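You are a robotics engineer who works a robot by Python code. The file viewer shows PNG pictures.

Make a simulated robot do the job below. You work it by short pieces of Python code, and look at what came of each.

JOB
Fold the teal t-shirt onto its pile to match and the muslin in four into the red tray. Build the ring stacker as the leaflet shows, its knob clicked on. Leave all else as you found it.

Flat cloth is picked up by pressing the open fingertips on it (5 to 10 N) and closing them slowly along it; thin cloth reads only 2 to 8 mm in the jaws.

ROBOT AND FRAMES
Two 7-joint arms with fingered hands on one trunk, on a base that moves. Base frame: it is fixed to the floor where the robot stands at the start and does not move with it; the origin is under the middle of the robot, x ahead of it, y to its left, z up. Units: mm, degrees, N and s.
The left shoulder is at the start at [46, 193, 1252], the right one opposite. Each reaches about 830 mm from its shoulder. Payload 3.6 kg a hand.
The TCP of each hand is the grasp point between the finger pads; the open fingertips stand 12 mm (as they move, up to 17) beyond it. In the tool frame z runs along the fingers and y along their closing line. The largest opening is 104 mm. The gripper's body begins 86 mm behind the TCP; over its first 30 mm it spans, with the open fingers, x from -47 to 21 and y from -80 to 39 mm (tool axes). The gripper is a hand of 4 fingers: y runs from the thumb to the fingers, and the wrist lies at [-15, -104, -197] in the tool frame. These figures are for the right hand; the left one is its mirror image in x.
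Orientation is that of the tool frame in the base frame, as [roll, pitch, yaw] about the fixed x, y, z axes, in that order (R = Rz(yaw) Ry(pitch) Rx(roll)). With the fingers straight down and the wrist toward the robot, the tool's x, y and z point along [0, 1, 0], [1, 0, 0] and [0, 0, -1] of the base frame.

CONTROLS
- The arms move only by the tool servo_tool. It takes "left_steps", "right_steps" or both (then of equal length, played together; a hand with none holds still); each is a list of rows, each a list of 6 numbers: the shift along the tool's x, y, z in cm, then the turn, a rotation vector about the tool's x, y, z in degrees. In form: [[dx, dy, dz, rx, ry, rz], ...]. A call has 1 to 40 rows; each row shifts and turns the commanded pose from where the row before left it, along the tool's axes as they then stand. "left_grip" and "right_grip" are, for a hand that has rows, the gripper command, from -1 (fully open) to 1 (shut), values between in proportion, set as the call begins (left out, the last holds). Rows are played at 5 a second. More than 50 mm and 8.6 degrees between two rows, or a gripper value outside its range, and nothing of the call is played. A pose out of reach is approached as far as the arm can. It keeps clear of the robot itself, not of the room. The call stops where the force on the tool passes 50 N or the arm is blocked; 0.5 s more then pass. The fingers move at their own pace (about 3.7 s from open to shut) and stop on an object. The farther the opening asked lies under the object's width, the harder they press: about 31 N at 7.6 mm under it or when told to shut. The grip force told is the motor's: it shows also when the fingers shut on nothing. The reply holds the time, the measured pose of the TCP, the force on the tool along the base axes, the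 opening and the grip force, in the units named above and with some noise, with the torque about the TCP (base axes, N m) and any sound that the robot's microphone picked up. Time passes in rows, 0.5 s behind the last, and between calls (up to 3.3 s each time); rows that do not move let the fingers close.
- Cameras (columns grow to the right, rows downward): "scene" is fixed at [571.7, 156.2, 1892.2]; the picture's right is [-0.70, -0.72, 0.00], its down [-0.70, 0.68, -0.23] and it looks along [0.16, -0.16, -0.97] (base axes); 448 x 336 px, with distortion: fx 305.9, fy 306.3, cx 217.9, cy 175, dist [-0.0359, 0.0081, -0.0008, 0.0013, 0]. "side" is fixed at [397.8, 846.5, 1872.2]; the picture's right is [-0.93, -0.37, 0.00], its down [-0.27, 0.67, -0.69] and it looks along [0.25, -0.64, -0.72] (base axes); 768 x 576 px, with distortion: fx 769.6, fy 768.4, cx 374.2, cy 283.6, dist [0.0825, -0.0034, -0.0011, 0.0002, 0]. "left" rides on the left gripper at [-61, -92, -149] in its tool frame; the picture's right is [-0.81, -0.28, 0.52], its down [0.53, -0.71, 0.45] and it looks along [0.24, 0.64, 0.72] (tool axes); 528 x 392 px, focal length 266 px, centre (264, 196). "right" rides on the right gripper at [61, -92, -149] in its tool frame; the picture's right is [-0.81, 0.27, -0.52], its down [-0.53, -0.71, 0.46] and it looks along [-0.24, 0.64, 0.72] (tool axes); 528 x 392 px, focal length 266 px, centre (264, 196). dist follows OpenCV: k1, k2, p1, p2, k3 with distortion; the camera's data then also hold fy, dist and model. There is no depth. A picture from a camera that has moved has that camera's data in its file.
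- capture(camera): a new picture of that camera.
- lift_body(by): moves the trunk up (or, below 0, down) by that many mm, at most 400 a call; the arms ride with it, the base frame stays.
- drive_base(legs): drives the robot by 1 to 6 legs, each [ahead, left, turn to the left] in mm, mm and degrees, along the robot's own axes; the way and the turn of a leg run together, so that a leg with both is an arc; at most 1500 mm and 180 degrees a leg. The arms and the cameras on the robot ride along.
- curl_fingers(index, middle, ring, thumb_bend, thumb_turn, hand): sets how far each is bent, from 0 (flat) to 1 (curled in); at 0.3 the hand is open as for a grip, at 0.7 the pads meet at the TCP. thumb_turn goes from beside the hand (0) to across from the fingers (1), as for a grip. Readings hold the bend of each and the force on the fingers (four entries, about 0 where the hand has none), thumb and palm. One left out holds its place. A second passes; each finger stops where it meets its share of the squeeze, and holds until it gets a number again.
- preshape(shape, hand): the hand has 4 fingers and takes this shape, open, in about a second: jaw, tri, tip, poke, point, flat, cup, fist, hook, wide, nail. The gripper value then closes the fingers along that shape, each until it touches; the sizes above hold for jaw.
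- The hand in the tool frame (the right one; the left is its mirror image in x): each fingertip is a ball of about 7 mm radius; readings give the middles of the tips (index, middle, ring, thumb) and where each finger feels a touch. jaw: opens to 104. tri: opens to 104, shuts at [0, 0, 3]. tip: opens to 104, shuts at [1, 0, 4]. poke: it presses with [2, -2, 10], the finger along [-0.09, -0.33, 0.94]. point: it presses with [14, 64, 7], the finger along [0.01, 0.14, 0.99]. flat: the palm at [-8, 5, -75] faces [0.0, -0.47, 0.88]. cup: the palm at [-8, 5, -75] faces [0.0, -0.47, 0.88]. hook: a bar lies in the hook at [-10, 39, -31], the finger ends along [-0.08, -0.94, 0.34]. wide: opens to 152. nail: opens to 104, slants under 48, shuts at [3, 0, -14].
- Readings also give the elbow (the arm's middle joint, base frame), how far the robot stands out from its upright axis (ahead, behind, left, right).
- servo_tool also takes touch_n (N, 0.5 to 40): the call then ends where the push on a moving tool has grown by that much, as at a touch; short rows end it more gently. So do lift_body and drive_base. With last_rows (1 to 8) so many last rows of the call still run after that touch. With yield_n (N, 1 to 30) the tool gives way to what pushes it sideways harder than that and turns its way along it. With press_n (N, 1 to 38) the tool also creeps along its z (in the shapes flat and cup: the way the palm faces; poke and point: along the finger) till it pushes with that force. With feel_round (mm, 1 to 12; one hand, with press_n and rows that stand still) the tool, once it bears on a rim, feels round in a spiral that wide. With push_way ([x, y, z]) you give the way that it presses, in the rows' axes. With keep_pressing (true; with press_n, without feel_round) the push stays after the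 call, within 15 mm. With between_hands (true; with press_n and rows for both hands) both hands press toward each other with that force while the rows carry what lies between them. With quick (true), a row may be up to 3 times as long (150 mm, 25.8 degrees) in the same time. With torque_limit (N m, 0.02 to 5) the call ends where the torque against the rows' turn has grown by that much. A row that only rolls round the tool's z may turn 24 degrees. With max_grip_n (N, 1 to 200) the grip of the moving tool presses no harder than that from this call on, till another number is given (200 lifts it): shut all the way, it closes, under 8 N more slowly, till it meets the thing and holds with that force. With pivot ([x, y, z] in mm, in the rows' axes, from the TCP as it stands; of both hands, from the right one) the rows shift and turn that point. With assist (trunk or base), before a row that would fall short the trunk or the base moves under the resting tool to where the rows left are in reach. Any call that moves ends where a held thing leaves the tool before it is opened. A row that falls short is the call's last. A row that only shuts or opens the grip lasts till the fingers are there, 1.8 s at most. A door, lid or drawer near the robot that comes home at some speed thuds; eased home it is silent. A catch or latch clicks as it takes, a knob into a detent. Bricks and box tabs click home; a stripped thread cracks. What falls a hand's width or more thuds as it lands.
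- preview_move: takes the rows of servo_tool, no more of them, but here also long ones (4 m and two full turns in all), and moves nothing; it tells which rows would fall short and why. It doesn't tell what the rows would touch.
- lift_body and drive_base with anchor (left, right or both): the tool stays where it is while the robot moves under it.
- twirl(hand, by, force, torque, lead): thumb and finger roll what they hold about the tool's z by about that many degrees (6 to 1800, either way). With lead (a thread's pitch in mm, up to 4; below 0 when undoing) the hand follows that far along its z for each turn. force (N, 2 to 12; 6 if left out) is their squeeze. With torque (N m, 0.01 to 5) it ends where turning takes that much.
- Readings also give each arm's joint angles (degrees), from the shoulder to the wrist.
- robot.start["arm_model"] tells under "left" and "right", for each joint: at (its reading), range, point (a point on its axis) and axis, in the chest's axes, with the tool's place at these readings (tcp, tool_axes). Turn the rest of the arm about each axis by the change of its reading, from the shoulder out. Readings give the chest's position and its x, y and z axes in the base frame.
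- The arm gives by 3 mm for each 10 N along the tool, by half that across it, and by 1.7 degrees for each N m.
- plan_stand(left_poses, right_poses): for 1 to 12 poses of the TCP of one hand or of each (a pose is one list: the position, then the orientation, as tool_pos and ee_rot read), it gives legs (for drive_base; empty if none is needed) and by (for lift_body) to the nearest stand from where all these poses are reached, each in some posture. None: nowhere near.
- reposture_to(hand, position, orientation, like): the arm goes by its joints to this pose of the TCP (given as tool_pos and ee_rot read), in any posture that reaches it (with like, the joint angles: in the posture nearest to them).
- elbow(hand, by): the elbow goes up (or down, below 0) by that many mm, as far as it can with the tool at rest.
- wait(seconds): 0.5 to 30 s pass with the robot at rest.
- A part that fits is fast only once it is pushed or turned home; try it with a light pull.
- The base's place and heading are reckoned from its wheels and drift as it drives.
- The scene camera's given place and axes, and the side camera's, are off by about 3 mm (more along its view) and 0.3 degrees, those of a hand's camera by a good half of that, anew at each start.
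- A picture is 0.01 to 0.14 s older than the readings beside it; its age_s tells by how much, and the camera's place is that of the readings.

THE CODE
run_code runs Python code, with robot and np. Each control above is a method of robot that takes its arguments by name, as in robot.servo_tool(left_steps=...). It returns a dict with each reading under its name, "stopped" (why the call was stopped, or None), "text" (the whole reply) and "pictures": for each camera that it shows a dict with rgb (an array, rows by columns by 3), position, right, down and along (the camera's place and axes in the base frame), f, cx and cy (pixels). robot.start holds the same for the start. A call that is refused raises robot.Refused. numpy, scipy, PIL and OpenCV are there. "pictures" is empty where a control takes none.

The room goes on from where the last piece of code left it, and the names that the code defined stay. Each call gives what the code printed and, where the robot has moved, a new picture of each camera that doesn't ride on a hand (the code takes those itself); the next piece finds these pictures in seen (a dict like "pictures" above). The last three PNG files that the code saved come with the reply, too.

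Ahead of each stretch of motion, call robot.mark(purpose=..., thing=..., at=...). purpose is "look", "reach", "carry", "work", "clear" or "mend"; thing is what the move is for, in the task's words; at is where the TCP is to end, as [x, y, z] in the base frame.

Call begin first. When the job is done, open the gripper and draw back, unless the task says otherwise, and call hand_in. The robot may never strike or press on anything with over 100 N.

Request:
begin()

```text
The code runs in /workdir/runs/start0.
time: 0.0
left_tool_pos: [530.4, 192.3, 967.5]
left_ee_rot: [180.0, 0.1, 90.0]
left_wrist_force: [0.0, 0.0, 0.0]
left_torque: [0.0, 0.0, 0.0]
left_gripper_width: 103.7
left_finger_force: 0.0
left_shape: jaw
left_bend: [0.3, 0.3, 0.3, 0.3, 0.97]
left_finger forces: [0.0, 0.1, 0.0, 0.0, 0.0, 0.0]
left_fingertips: [[-6.3, 57.7, 2.9], [10.6, 59.3, 4.1], [27.8, 59.7, -0.5], [1.1, -58.9, 2.0]]
left_joint angles: [48.0, 26.3, -19.2, 110.4, 21.6, -92.7, 25.6]
left_elbow: [206.0, 322.0, 1016.0]
right_tool_pos: [459.3, -229.4, 945.3]
right_ee_rot: [-179.9, 0.0, 89.9]
right_wrist_force: [0.0, 0.0, 0.0]
right_torque: [0.0, 0.0, 0.0]
right_gripper_width: 103.7
right_finger_force: 0.0
right_shape: jaw
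right_bend: [0.3, 0.3, 0.3, 0.3, 0.97]
right_finger forces: [0.1, 0.0, 0.0, 0.0, 0.1, 0.0]
right_fingertips: [[6.2, 58.0, 3.6], [-10.2, 58.9, 4.5], [-28.2, 58.7, 1.4], [-0.1, -58.4, 2.3]]
right_joint angles: [52.4, 60.4, -45.2, 124.4, -144.3, 74.5, -125.8]
right_elbow: [157.0, -454.0, 1118.9]
trunk travel left (down, up): [-477.0, 59.0]
robot x, y, heading: [1.1, -0.7, 0.1]
stands out: [610.0, 260.0, 390.0, 530.0]
chest position: [26.7, 0.0, 1258.6]
chest axes: [[0.9438, 0.0, -0.3305], [0.0, 1.0, 0.0], [0.3305, 0.0, 0.9438]]
at 0 s; pictures: scene, side
```

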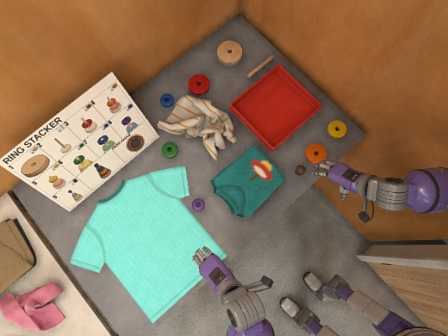

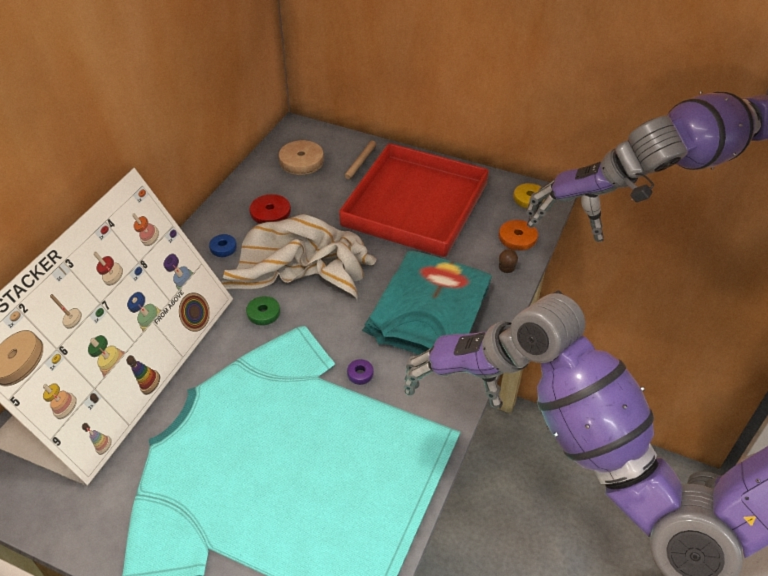

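```python
import cv2, numpy as np, json
from PIL import Image
print(robot.start.keys())
print(robot.start['arm_model'])
for k,p in robot.start['pictures'].items():
    print(k,{a:(b if a!='rgb' else b.shape) for a,b in p.items()})
def save(img,name,scale=1,crop=None):
    if isinstance(img,dict): img=img['rgb']
    if crop is not None:
        x0,y0,x1,y1=crop; img=img[y0:y1,x0:x1]
    if scale!=1: img=cv2.resize(img,None,fx=scale,fy=scale,interpolation=cv2.INTER_CUBIC)
    Image.fromarray(img).save(name)
L=robot.capture(camera='left');R=robot.capture(camera='right')
print(L.keys()); print(L['text'])
save(L['pictures']['left'],'l.png',2);save(R['pictures']['right'],'r.png',2)
save(robot.start['pictures']['scene'],'s.png',3)
```

```text
dict_keys(['stopped', 'text', 'time', 'left_tool_pos', 'left_ee_rot', 'left_wrist_force', 'left_torque', 'left_gripper_width', 'left_finger_force', 'left_shape', 'left_bend', 'left_finger forces', 'left_fingertips', 'left_joint angles', 'left_elbow', 'right_tool_pos', 'right_ee_rot', 'right_wrist_force', 'right_torque', 'right_gripper_width', 'right_finger_force', 'right_shape', 'right_bend', 'right_finger forces', 'right_fingertips', 'right_joint angles', 'right_elbow', 'trunk travel left (down, up)', 'robot x, y, heading', 'stands out', 'chest position', 'chest axes', 'pictures', 'arm_model'])
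{'left': {'at': [47.97, 26.33, -19.17, 110.43, 21.61, -92.67, 25.61], 'range': [[-66.0, 170.0], [-23.0, 147.0], [-147.0, 147.0], [2.0, 144.0], [-164.0, 164.0], [-115.0, 115.0], [-172.0, 172.0]], 'point': [[20.0, 124.6, 0.0], [20.0, 192.6, 0.0], [82.3, 234.1, -56.2], [249.3, 322.4, -169.6], [317.6, 291.8, -108.4], [408.0, 207.5, 43.5], [453.7, 207.5, 13.0]], 'axis': [[0.0, -1.0, 0.0], [0.6695, 0.0, 0.7428], [-0.6658, -0.4435, 0.6001], [0.0913, -0.8466, -0.5243], [-0.4616, 0.4306, -0.7756], [-0.2401, -0.9023, -0.358], [-0.8315, 0.0008, 0.5555]], 'slides': [False, False, False, False, False, False, False], 'tcp': [571.6, 192.3, -108.2], 'tool_axes': [[0.0, 1.0, -0.0015], [0.9441, 0.0005, 0.3297], [0.3297, -0.0014, -0.9441]]}, 'right': {'at': [52.39, 60.38, -45.21, 124.38, -144.27, 74.53, -125.78], 'range': [[-66.0, 170.0], [-23.0, 147.0], [-147.0, 147.0], [2.0, 144.0], [-164.0, 164.0], [-115.0, 115.0], [-172.0, 172.0]], 'point': [[20.0, -124.6, 0.0], [20.0, -192.6, 0.0], [56.6, -274.0, -28.2], [169.0, -453.6, -88.8], [243.0, -396.8, -63.6], [348.2, -244.0, -0.9], [393.9, -244.1, -31.5]], 'axis': [[0.0, -1.0, 0.0], [-0.6103, 0.0, -0.7922], [0.3916, -0.8693, -0.3016], [-0.052, -0.3482, 0.936], [0.5371, 0.7804, 0.3202], [-0.4494, 0.5859, -0.6743], [0.8312, -0.0022, -0.5559]], 'slides': [False, False, False, False, False, False, False], 'tcp': [511.8, -229.4, -152.7], 'tool_axes': [[0.0027, 1.0, 0.0001], [0.9442, -0.0026, 0.3293], [0.3293, -0.0008, -0.9442]]}}
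scene {'position': array([ 571.7,  156.2, 1892.2]), 'right': array([-0.6985, -0.7156,  0.    ]), 'down': array([-0.6972,  0.6806, -0.2252]), 'along': array([ 0.1612, -0.1573, -0.9743]), 'f': 305.9, 'cx': 217.9, 'cy': 175.0, 'fy': 306.3, 'dist': array([-0.0359,  0.0081, -0.0008,  0.0013,  0.    ]), 'model': 'radial', 'age_s': 0.082, 'rgb': (336, 448, 3)}
right {'position': array([ 368.4, -167.8, 1094.6]), 'right': array([ 0.2738, -0.8108,  0.5173]), 'down': array([-0.7162, -0.5309, -0.453 ]), 'along': array([ 0.642 , -0.2464, -0.726 ]), 'f': 265.8, 'cx': 264.0, 'cy': 196.0, 'age_s': 0.048, 'rgb': (392, 528, 3)}
left {'position': array([ 438.4,  130.9, 1117.7]), 'right': array([-0.2762, -0.8111, -0.5155]), 'down': array([-0.7142,  0.5321, -0.4547]), 'along': array([ 0.6432,  0.2426, -0.7263]), 'f': 265.8, 'cx': 264.0, 'cy': 196.0, 'age_s': 0.028, 'rgb': (392, 528, 3)}
side {'position': array([ 397.8,  846.5, 1872.2]), 'right': array([-0.9293, -0.3694,  0.    ]), 'down': array([-0.2676,  0.6732, -0.6894]), 'along': array([ 0.2546, -0.6406, -0.7244]), 'f': 769.6, 'cx': 374.2, 'cy': 283.6, 'fy': 768.4, 'dist': array([ 0.0825, -0.0034, -0.0011,  0.0002,  0.    ]), 'model': 'radial', 'age_s': 0.058, 'rgb': (576, 768, 3)}
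dict_keys(['stopped', 'text', 'taken', 'pictures'])
taken
at 0 s; pictures: l.png, r.png, s.png
```

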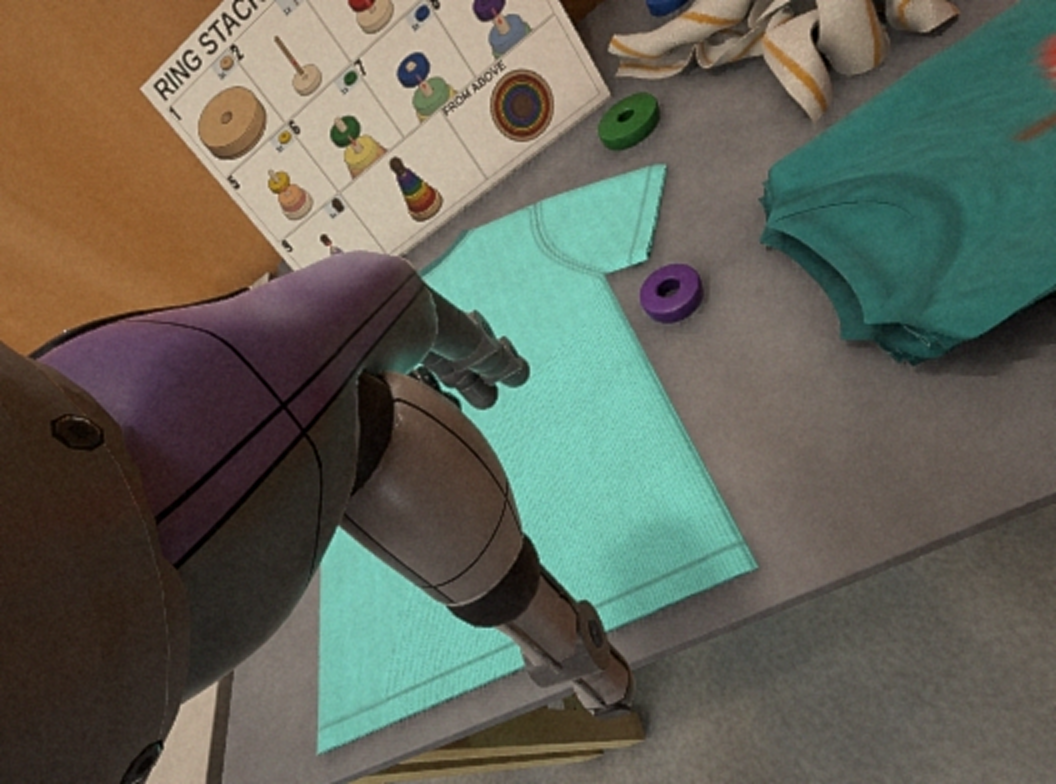

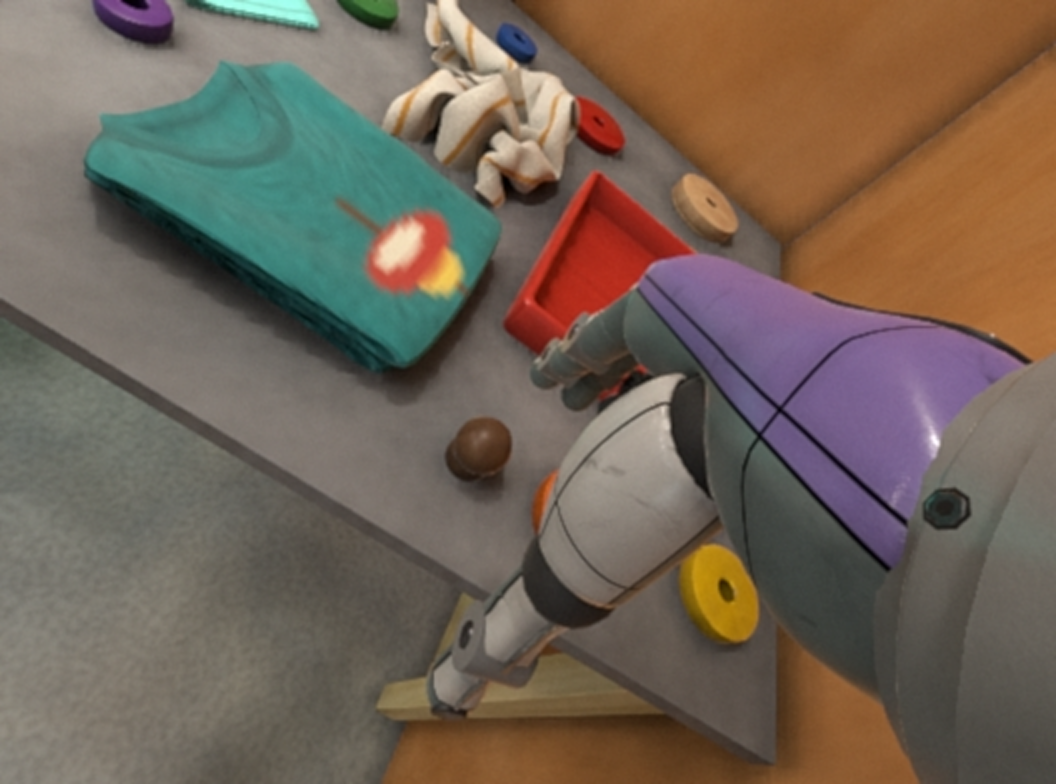

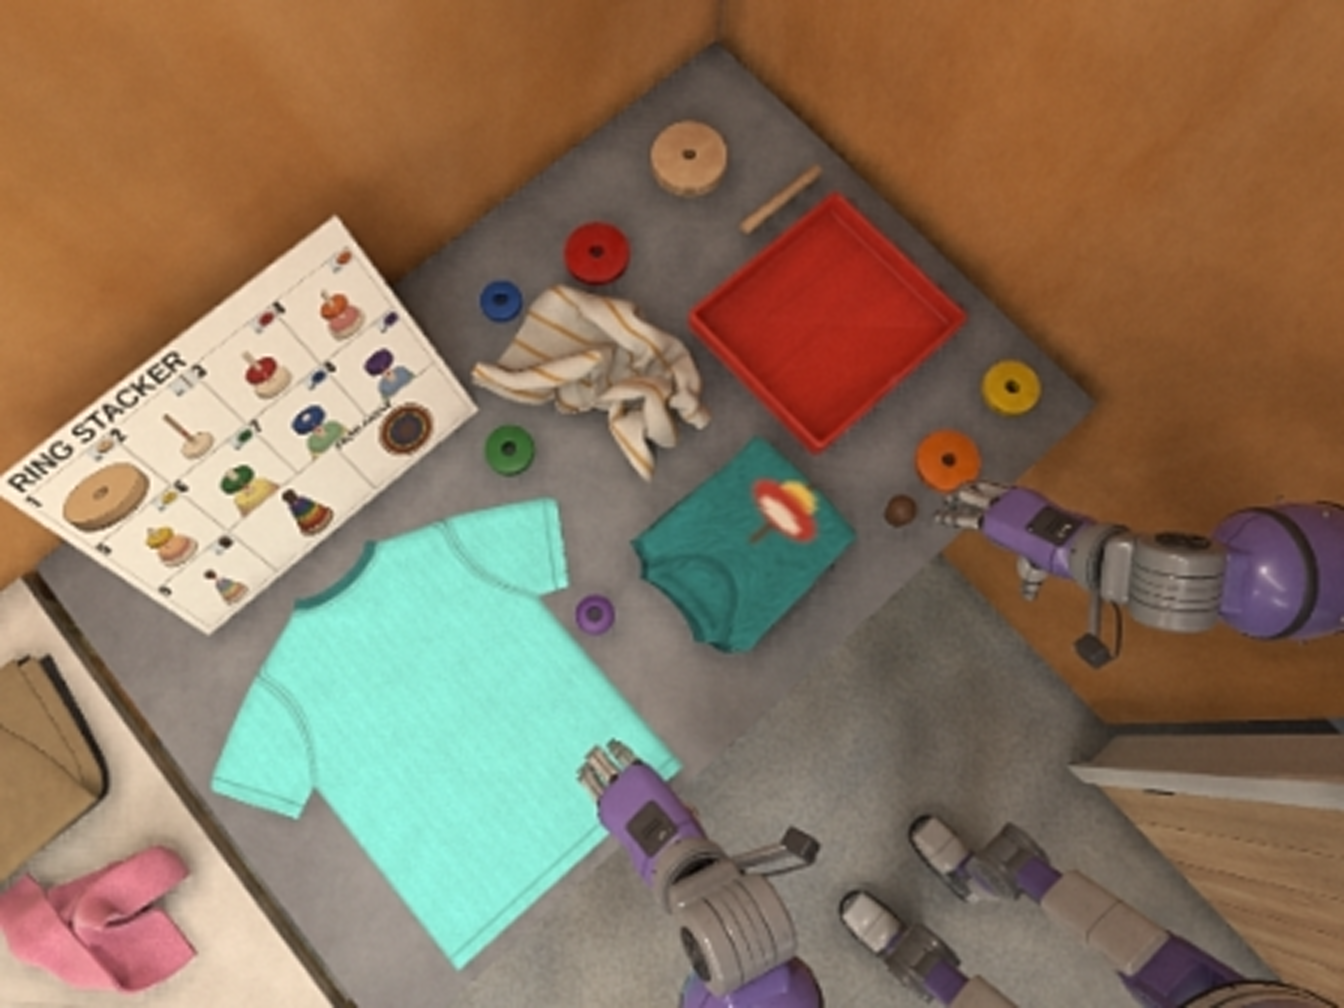

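```python
def proj(cam,P):
    P=np.atleast_2d(np.array(P,float))-cam['position']
    x=P@cam['right'];y=P@cam['down'];z=P@cam['along']
    x=x/z;y=y/z
    d=cam.get('dist')
    if d is not None:
        k1,k2,p1,p2,k3=d; r2=x*x+y*y; rad=1+k1*r2+k2*r2**2+k3*r2**3
        x,y=x*rad+2*p1*x*y+p2*(r2+2*x*x), y*rad+p1*(r2+2*y*y)+2*p2*x*y
    return np.stack([cam['f']*x+cam['cx'],cam.get('fy',cam['f'])*y+cam['cy']],-1)
def ray(cam,uv):
    uv=np.array(uv,float).reshape(-1,1,2)
    K=np.array([[cam['f'],0,cam['cx']],[0,cam.get('fy',cam['f']),cam['cy']],[0,0,1]])
    d=cam.get('dist'); 
    n=cv2.undistortPoints(uv,K,np.array(d) if d is not None else None).reshape(-1,2)
    r=n[:,:1]*cam['right']+n[:,1:]*cam['down']+cam['along']
    return r/np.linalg.norm(r,axis=1,keepdims=True)
def bp(cam,uv,z):
    r=ray(cam,uv); t=(z-cam['position'][2])/r[:,2]
    o=cam['position']+r*t[:,None]
    return o[0] if np.ndim(uv)==1 else o
def tri(obs):
    A=np.zeros((3,3));b=np.zeros(3)
    for c,uv in obs:
        r=ray(c,uv)[0];M=np.eye(3)-np.outer(r,r);A+=M;b+=M@c['position']
    P=np.linalg.solve(A,b)
    err=[np.linalg.norm(np.cross(P-c['position'],ray(c,uv)[0])) for c,uv in obs]
    return P.round(1),np.round(err,1)
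def cap(name,n=1):
    ps=[robot.capture(camera=name)['pictures'][name] for i in range(n)]
    p=dict(ps[0]); p['rgb']=np.mean([q['rgb'].astype(float) for q in ps],0).round().astype(np.uint8)
    return p
S0=cap('scene',8);D0=cap('side',8);L0=cap('left',8);R0=cap('right',8)
save(D0,'d.png',2)
save(D0,'d1.png',4,(0,160,250,490))
save(D0,'d2.png',4,(200,130,580,400))
```

```text
at 0 s; pictures: d.png, d1.png, d2.png
```

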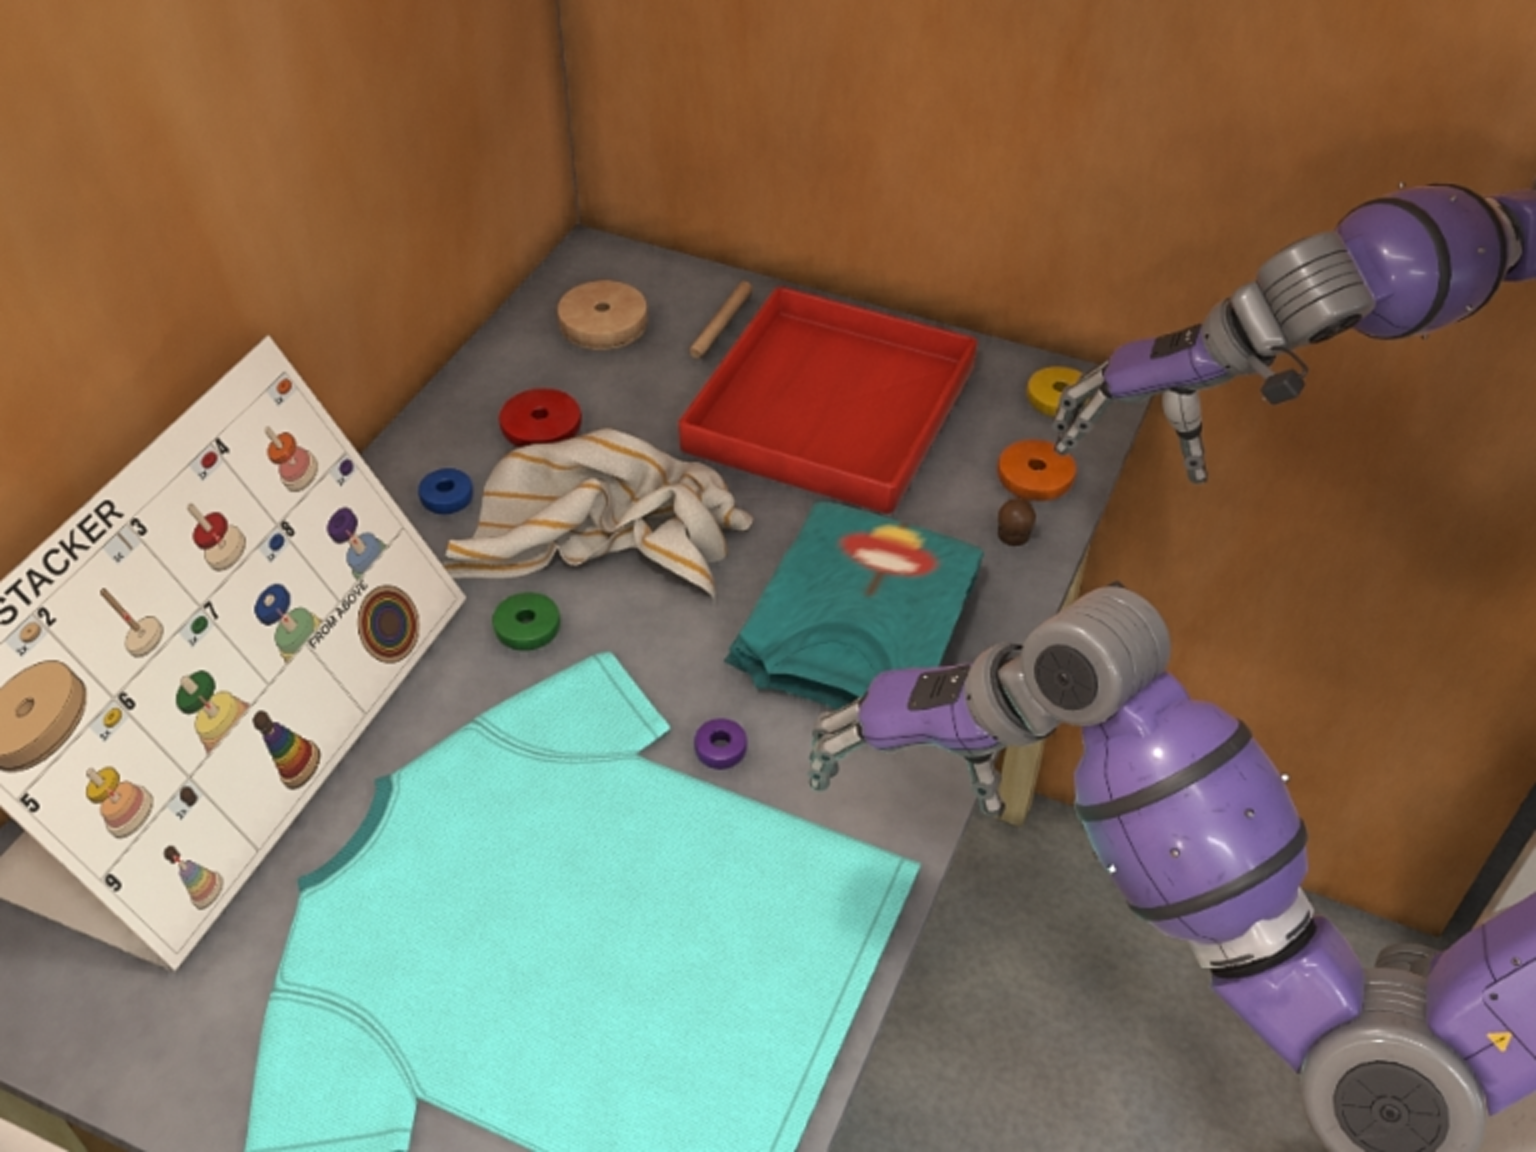

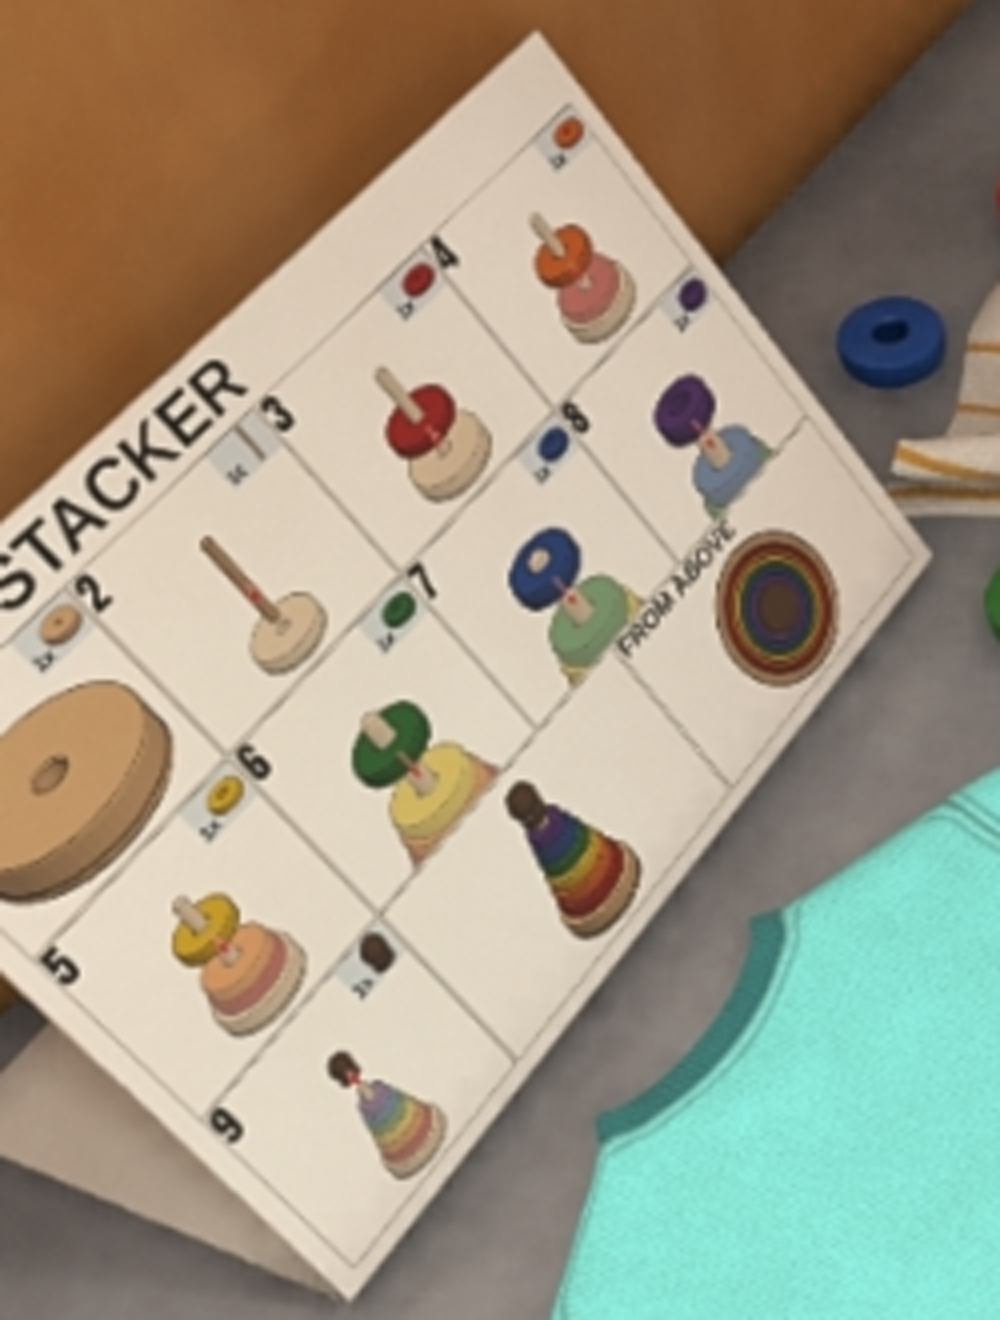

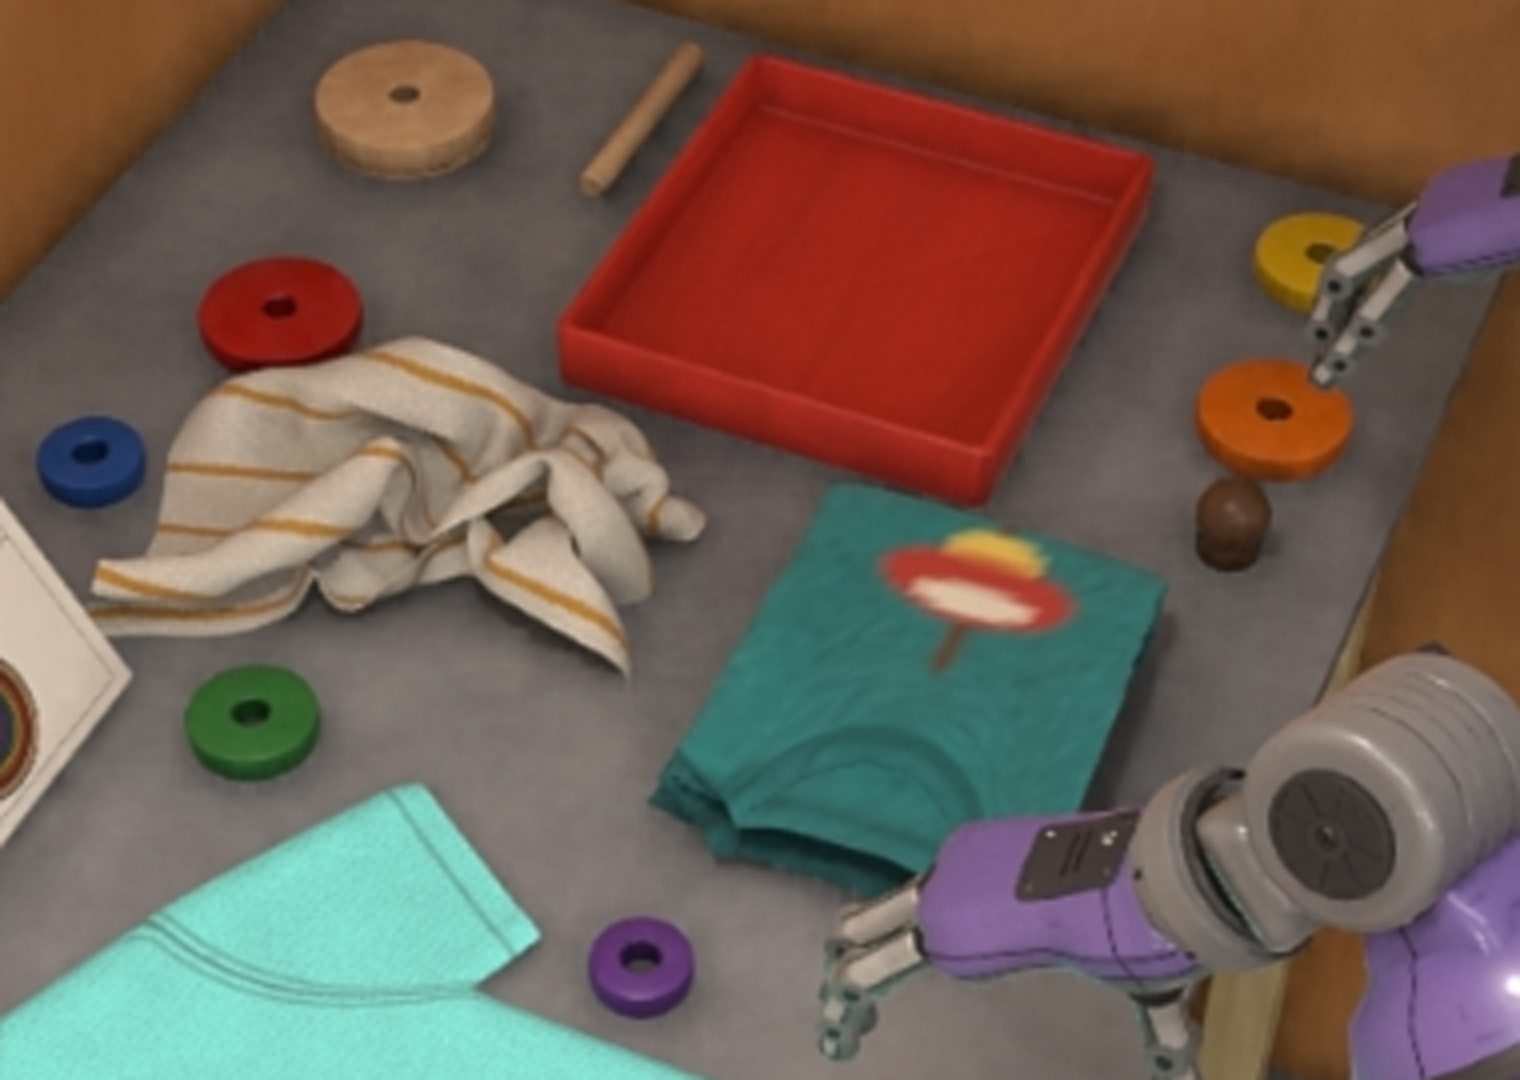

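```python
def px(u,v,s,o=(0,0)): return ((u+0.5)/s-0.5+o[0],(v+0.5)/s-0.5+o[1])
for n,a,b,c in [('hem',(681,769),(919,864),(758,568)),('sl1',(555,499),(610,653),(666,164)),('sl2',(568,585),(670,728),(648,262)),('pit',(540,595),(638,753),(606,273)),('purple',(594,614),(720,738),(668,286)),('green',(508,449),(525,616),(625,116))]:
    print(n,tri([(S0,px(*a,3)),(D0,px(*b,2)),(L0,px(*c,2))]),tri([(S0,px(*a,3)),(D0,px(*b,2))]))
for n,a,b,c in [('base',(689,154),(602,307),(711,202)),('red',(596,251),(540,413),(597,119)),('blue',(500,300),(445,486),(517,38)),('yellow',(1011,386),(1061,387),(726,590))]:
    print(n,tri([(S0,px(*a,3)),(D0,px(*b,2)),(R0,px(*c,2))]),tri([(S0,px(*a,3)),(D0,px(*b,2))]))
```

```text
hem (array([524.2, 154.5, 795.9]), array([4.7, 1.1, 3.9])) (array([524.6, 158.8, 804.1]), array([1.1, 1.1]))
sl1 (array([859.1,  40.8, 797.7]), array([4.9, 5.1, 4.2])) (array([859. ,  42.6, 796.1]), array([4.5, 4.5]))
sl2 (array([770.9, 102.3, 796.9]), array([4.2, 2.7, 2.3])) (array([770. , 104.8, 800.9]), array([3.1, 3.1]))
pit (array([786.3, 135.7, 797.3]), array([3. , 3.3, 3. ])) (array([785.7, 137.3, 797.2]), array([2.8, 2.8]))
purple (array([722.3, 104.1, 810.1]), array([4.2, 2.8, 3.9])) (array([721.4, 107.1, 812.7]), array([2.8, 2.8]))
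green (array([943.8,  39.8, 810.9]), array([4.6, 3.4, 4.1])) (array([942.9,  42.7, 812.3]), array([3.4, 3.4]))
base (array([1077.3, -405.4,  817.2]), array([4.1, 4.8, 2.1])) (array([1079.2, -407.6,  812.8]), array([4.2, 4.2]))
red (array([1062. , -219.7,  811.8]), array([4.2, 4.4, 0.3])) (array([1062.8, -220.8,  810.2]), array([4.3, 4.3]))
blue (array([1099.5,  -85.5,  809.4]), array([4. , 3.7, 0.4])) (array([1098.4,  -84.3,  811.8]), array([3.8, 3.8]))
yellow (array([ 563.6, -470.1,  806.1]), array([3.3, 3. , 2.6])) (array([ 563.8, -471. ,  802.9]), array([2.8, 2.8]))
at 0 s; pictures: none, as the robot has not moved
```

```python
def top(cam,z=795,xr=(400,1250),yr=(-650,750),res=1.0,grid=True,name=None,step=100):
    xs=np.arange(xr[1],xr[0],-res);ys=np.arange(yr[1],yr[0],-res)
    Y,X=np.meshgrid(ys,xs)
    P=np.stack([X,Y,np.full_like(X,z)],-1).reshape(-1,3)
    uv=proj(cam,P).reshape(X.shape+(2,)).astype(np.float32)
    front=((P-cam['position'])@cam['along']).reshape(X.shape)>1
    uv[~front]=-10
    im=cv2.remap(cam['rgb'],uv[...,0],uv[...,1],cv2.INTER_CUBIC)
    if grid:
        ov=im.copy()
        for x in range(int(np.ceil(xr[0]/step))*step,int(xr[1]),step):
            r=int(round((xr[1]-x)/res));cv2.line(ov,(0,r),(im.shape[1],r),(255,255,255),1)
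        for y in range(int(np.ceil(yr[0]/step))*step,int(yr[1]),step):
            c=int(round((yr[1]-y)/res));cv2.line(ov,(c,0),(c,im.shape[0]),(255,255,255),1)
        im=cv2.addWeighted(im,0.7,ov,0.3,0)
        for x in range(int(np.ceil(xr[0]/step))*step,int(xr[1]),step):
            r=int(round((xr[1]-x)/res));cv2.putText(im,str(x),(2,r-2),0,0.45,(255,255,0),1)
        for y in range(int(np.ceil(yr[0]/step))*step,int(yr[1]),step):
            c=int(round((yr[1]-y)/res));cv2.putText(im,str(y),(c+2,12),0,0.45,(255,255,0),1)
    if name: Image.fromarray(im).save(name)
    return im
top(S0,name='t1.png',xr=(300,1300),yr=(-700,900));top(D0,name='t2.png',xr=(300,1300),yr=(-700,900));
```

```text
at 0 s; pictures: t1.png, t2.png
```

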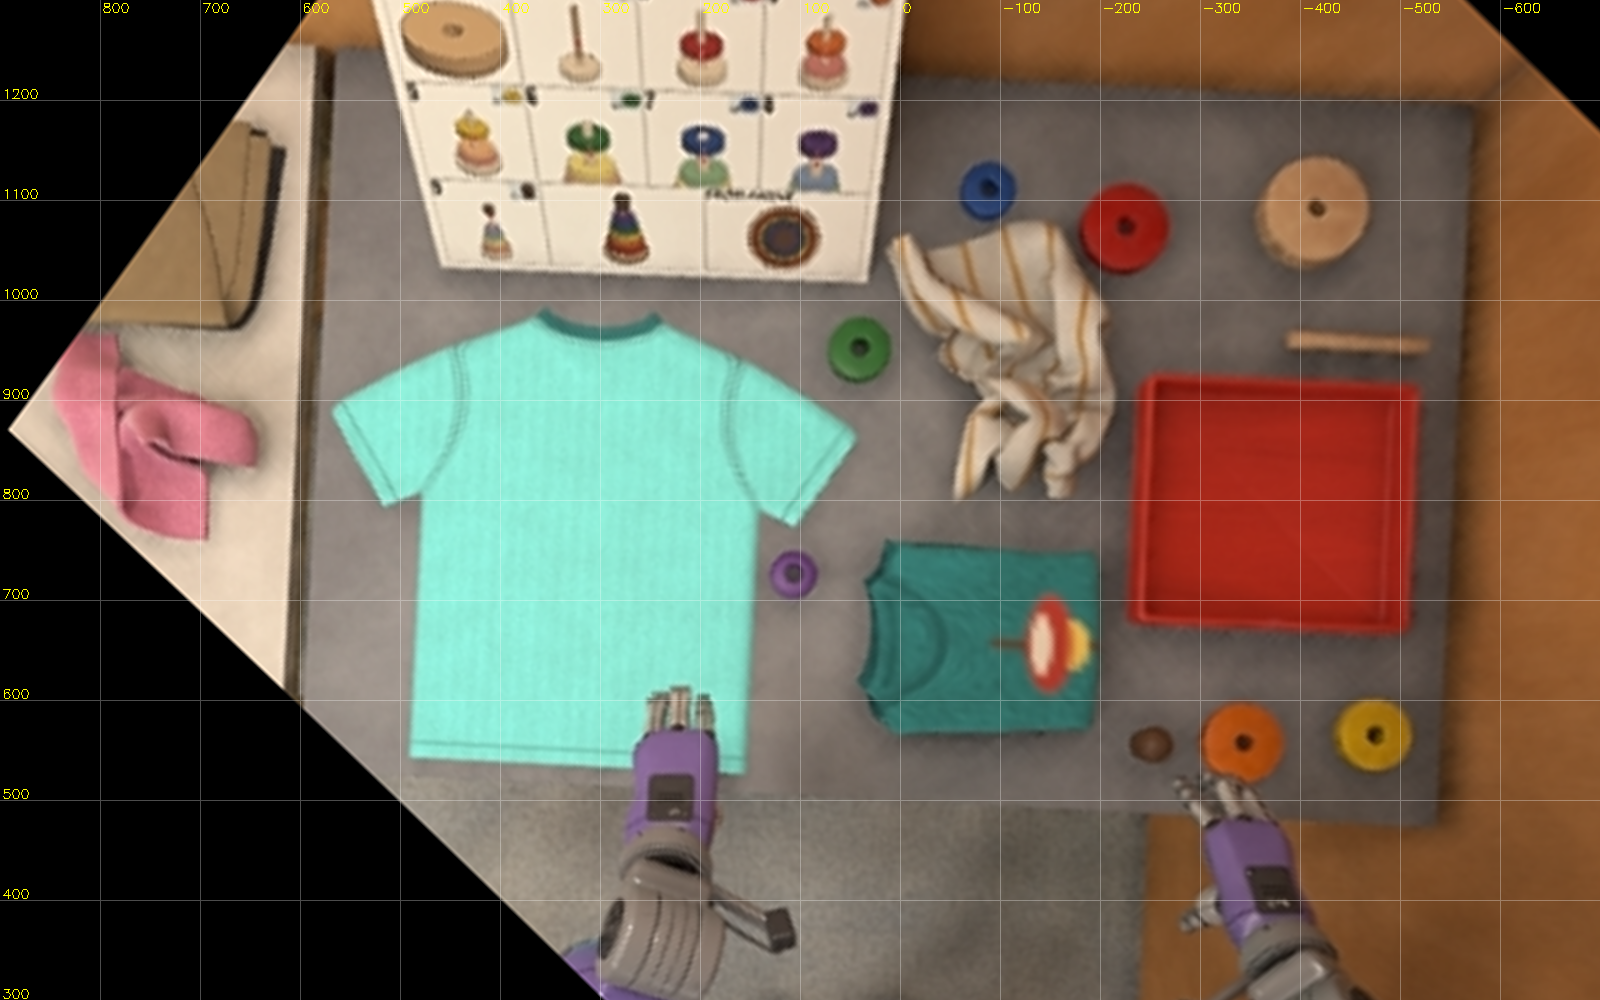

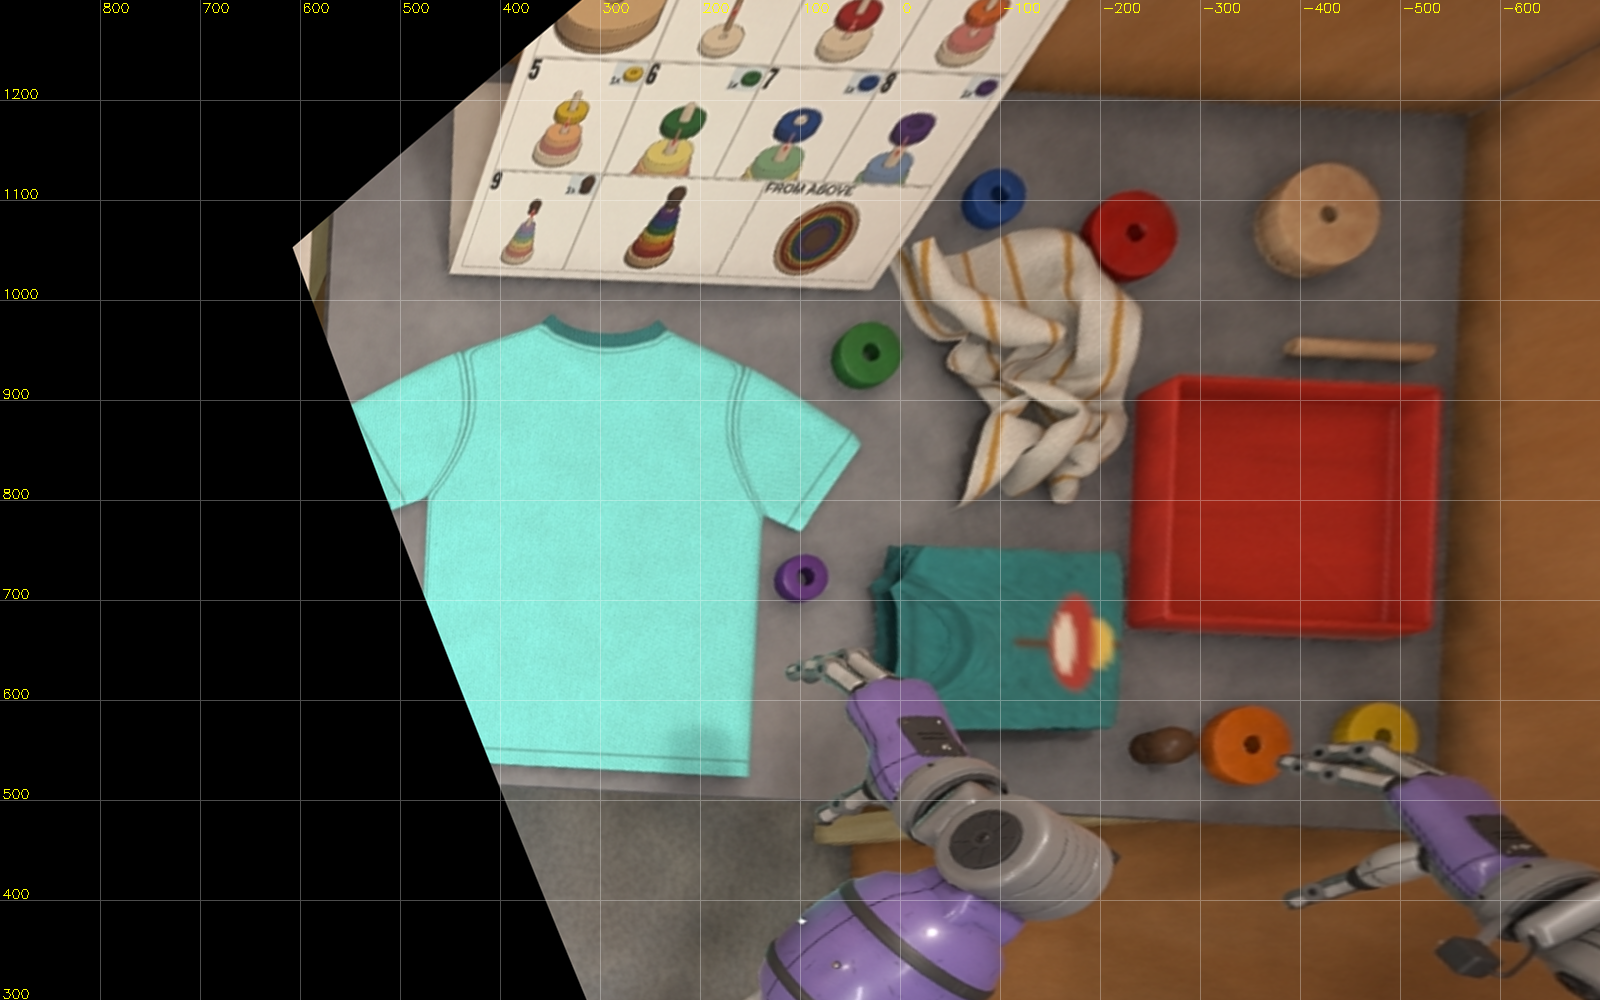

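```python
print('wall-floor scene',bp(S0,[px(945,563,3),px(1105,722,3),px(1075,768,3),px(1260,985,3)],0).round())
print('wall-floor side',bp(D0,[px(1035,795,2),px(1440,935,2)],0).round())
print('feet',bp(S0,[px(912,820,3),px(845,895,3)],40).round())
print('table leg',bp(D0,[px(1010,822,2)],0).round())
print('leaflet',tri([(S0,px(336,216,3)),(D0,px(268,337,2))]),tri([(S0,px(479,410,3)),(D0,px(466,599,2))]),tri([(S0,px(209,634,3)),(D0,px(175,970,2))]))
save(R0,'r.png',5,(20,10,280,200))
save(L0,'l.png',6,(360,0,528,200))
save(S0,'s.png',8,(150,80,340,230))
```

```text
wall-floor scene [[ 401. -530.    0.]
 [ -47. -518.    0.]
 [ -63. -405.    0.]
 [-583. -349.    0.]]
wall-floor side [[ 496. -536.    0.]
 [ -61. -517.   -0.]]
feet [[111. -91.  40.]
 [108. 102.  40.]]
table leg [[ 517. -476.    0.]]
leaflet (array([1162.4,   28. , 1060.7]), array([4.1, 4.1])) (array([1011.8,   32.9,  797.9]), array([3.4, 3.4])) (array([1026.1,  454.1,  803.1]), array([3.7, 3.7]))
at 0 s; pictures: r.png, l.png, s.png
```

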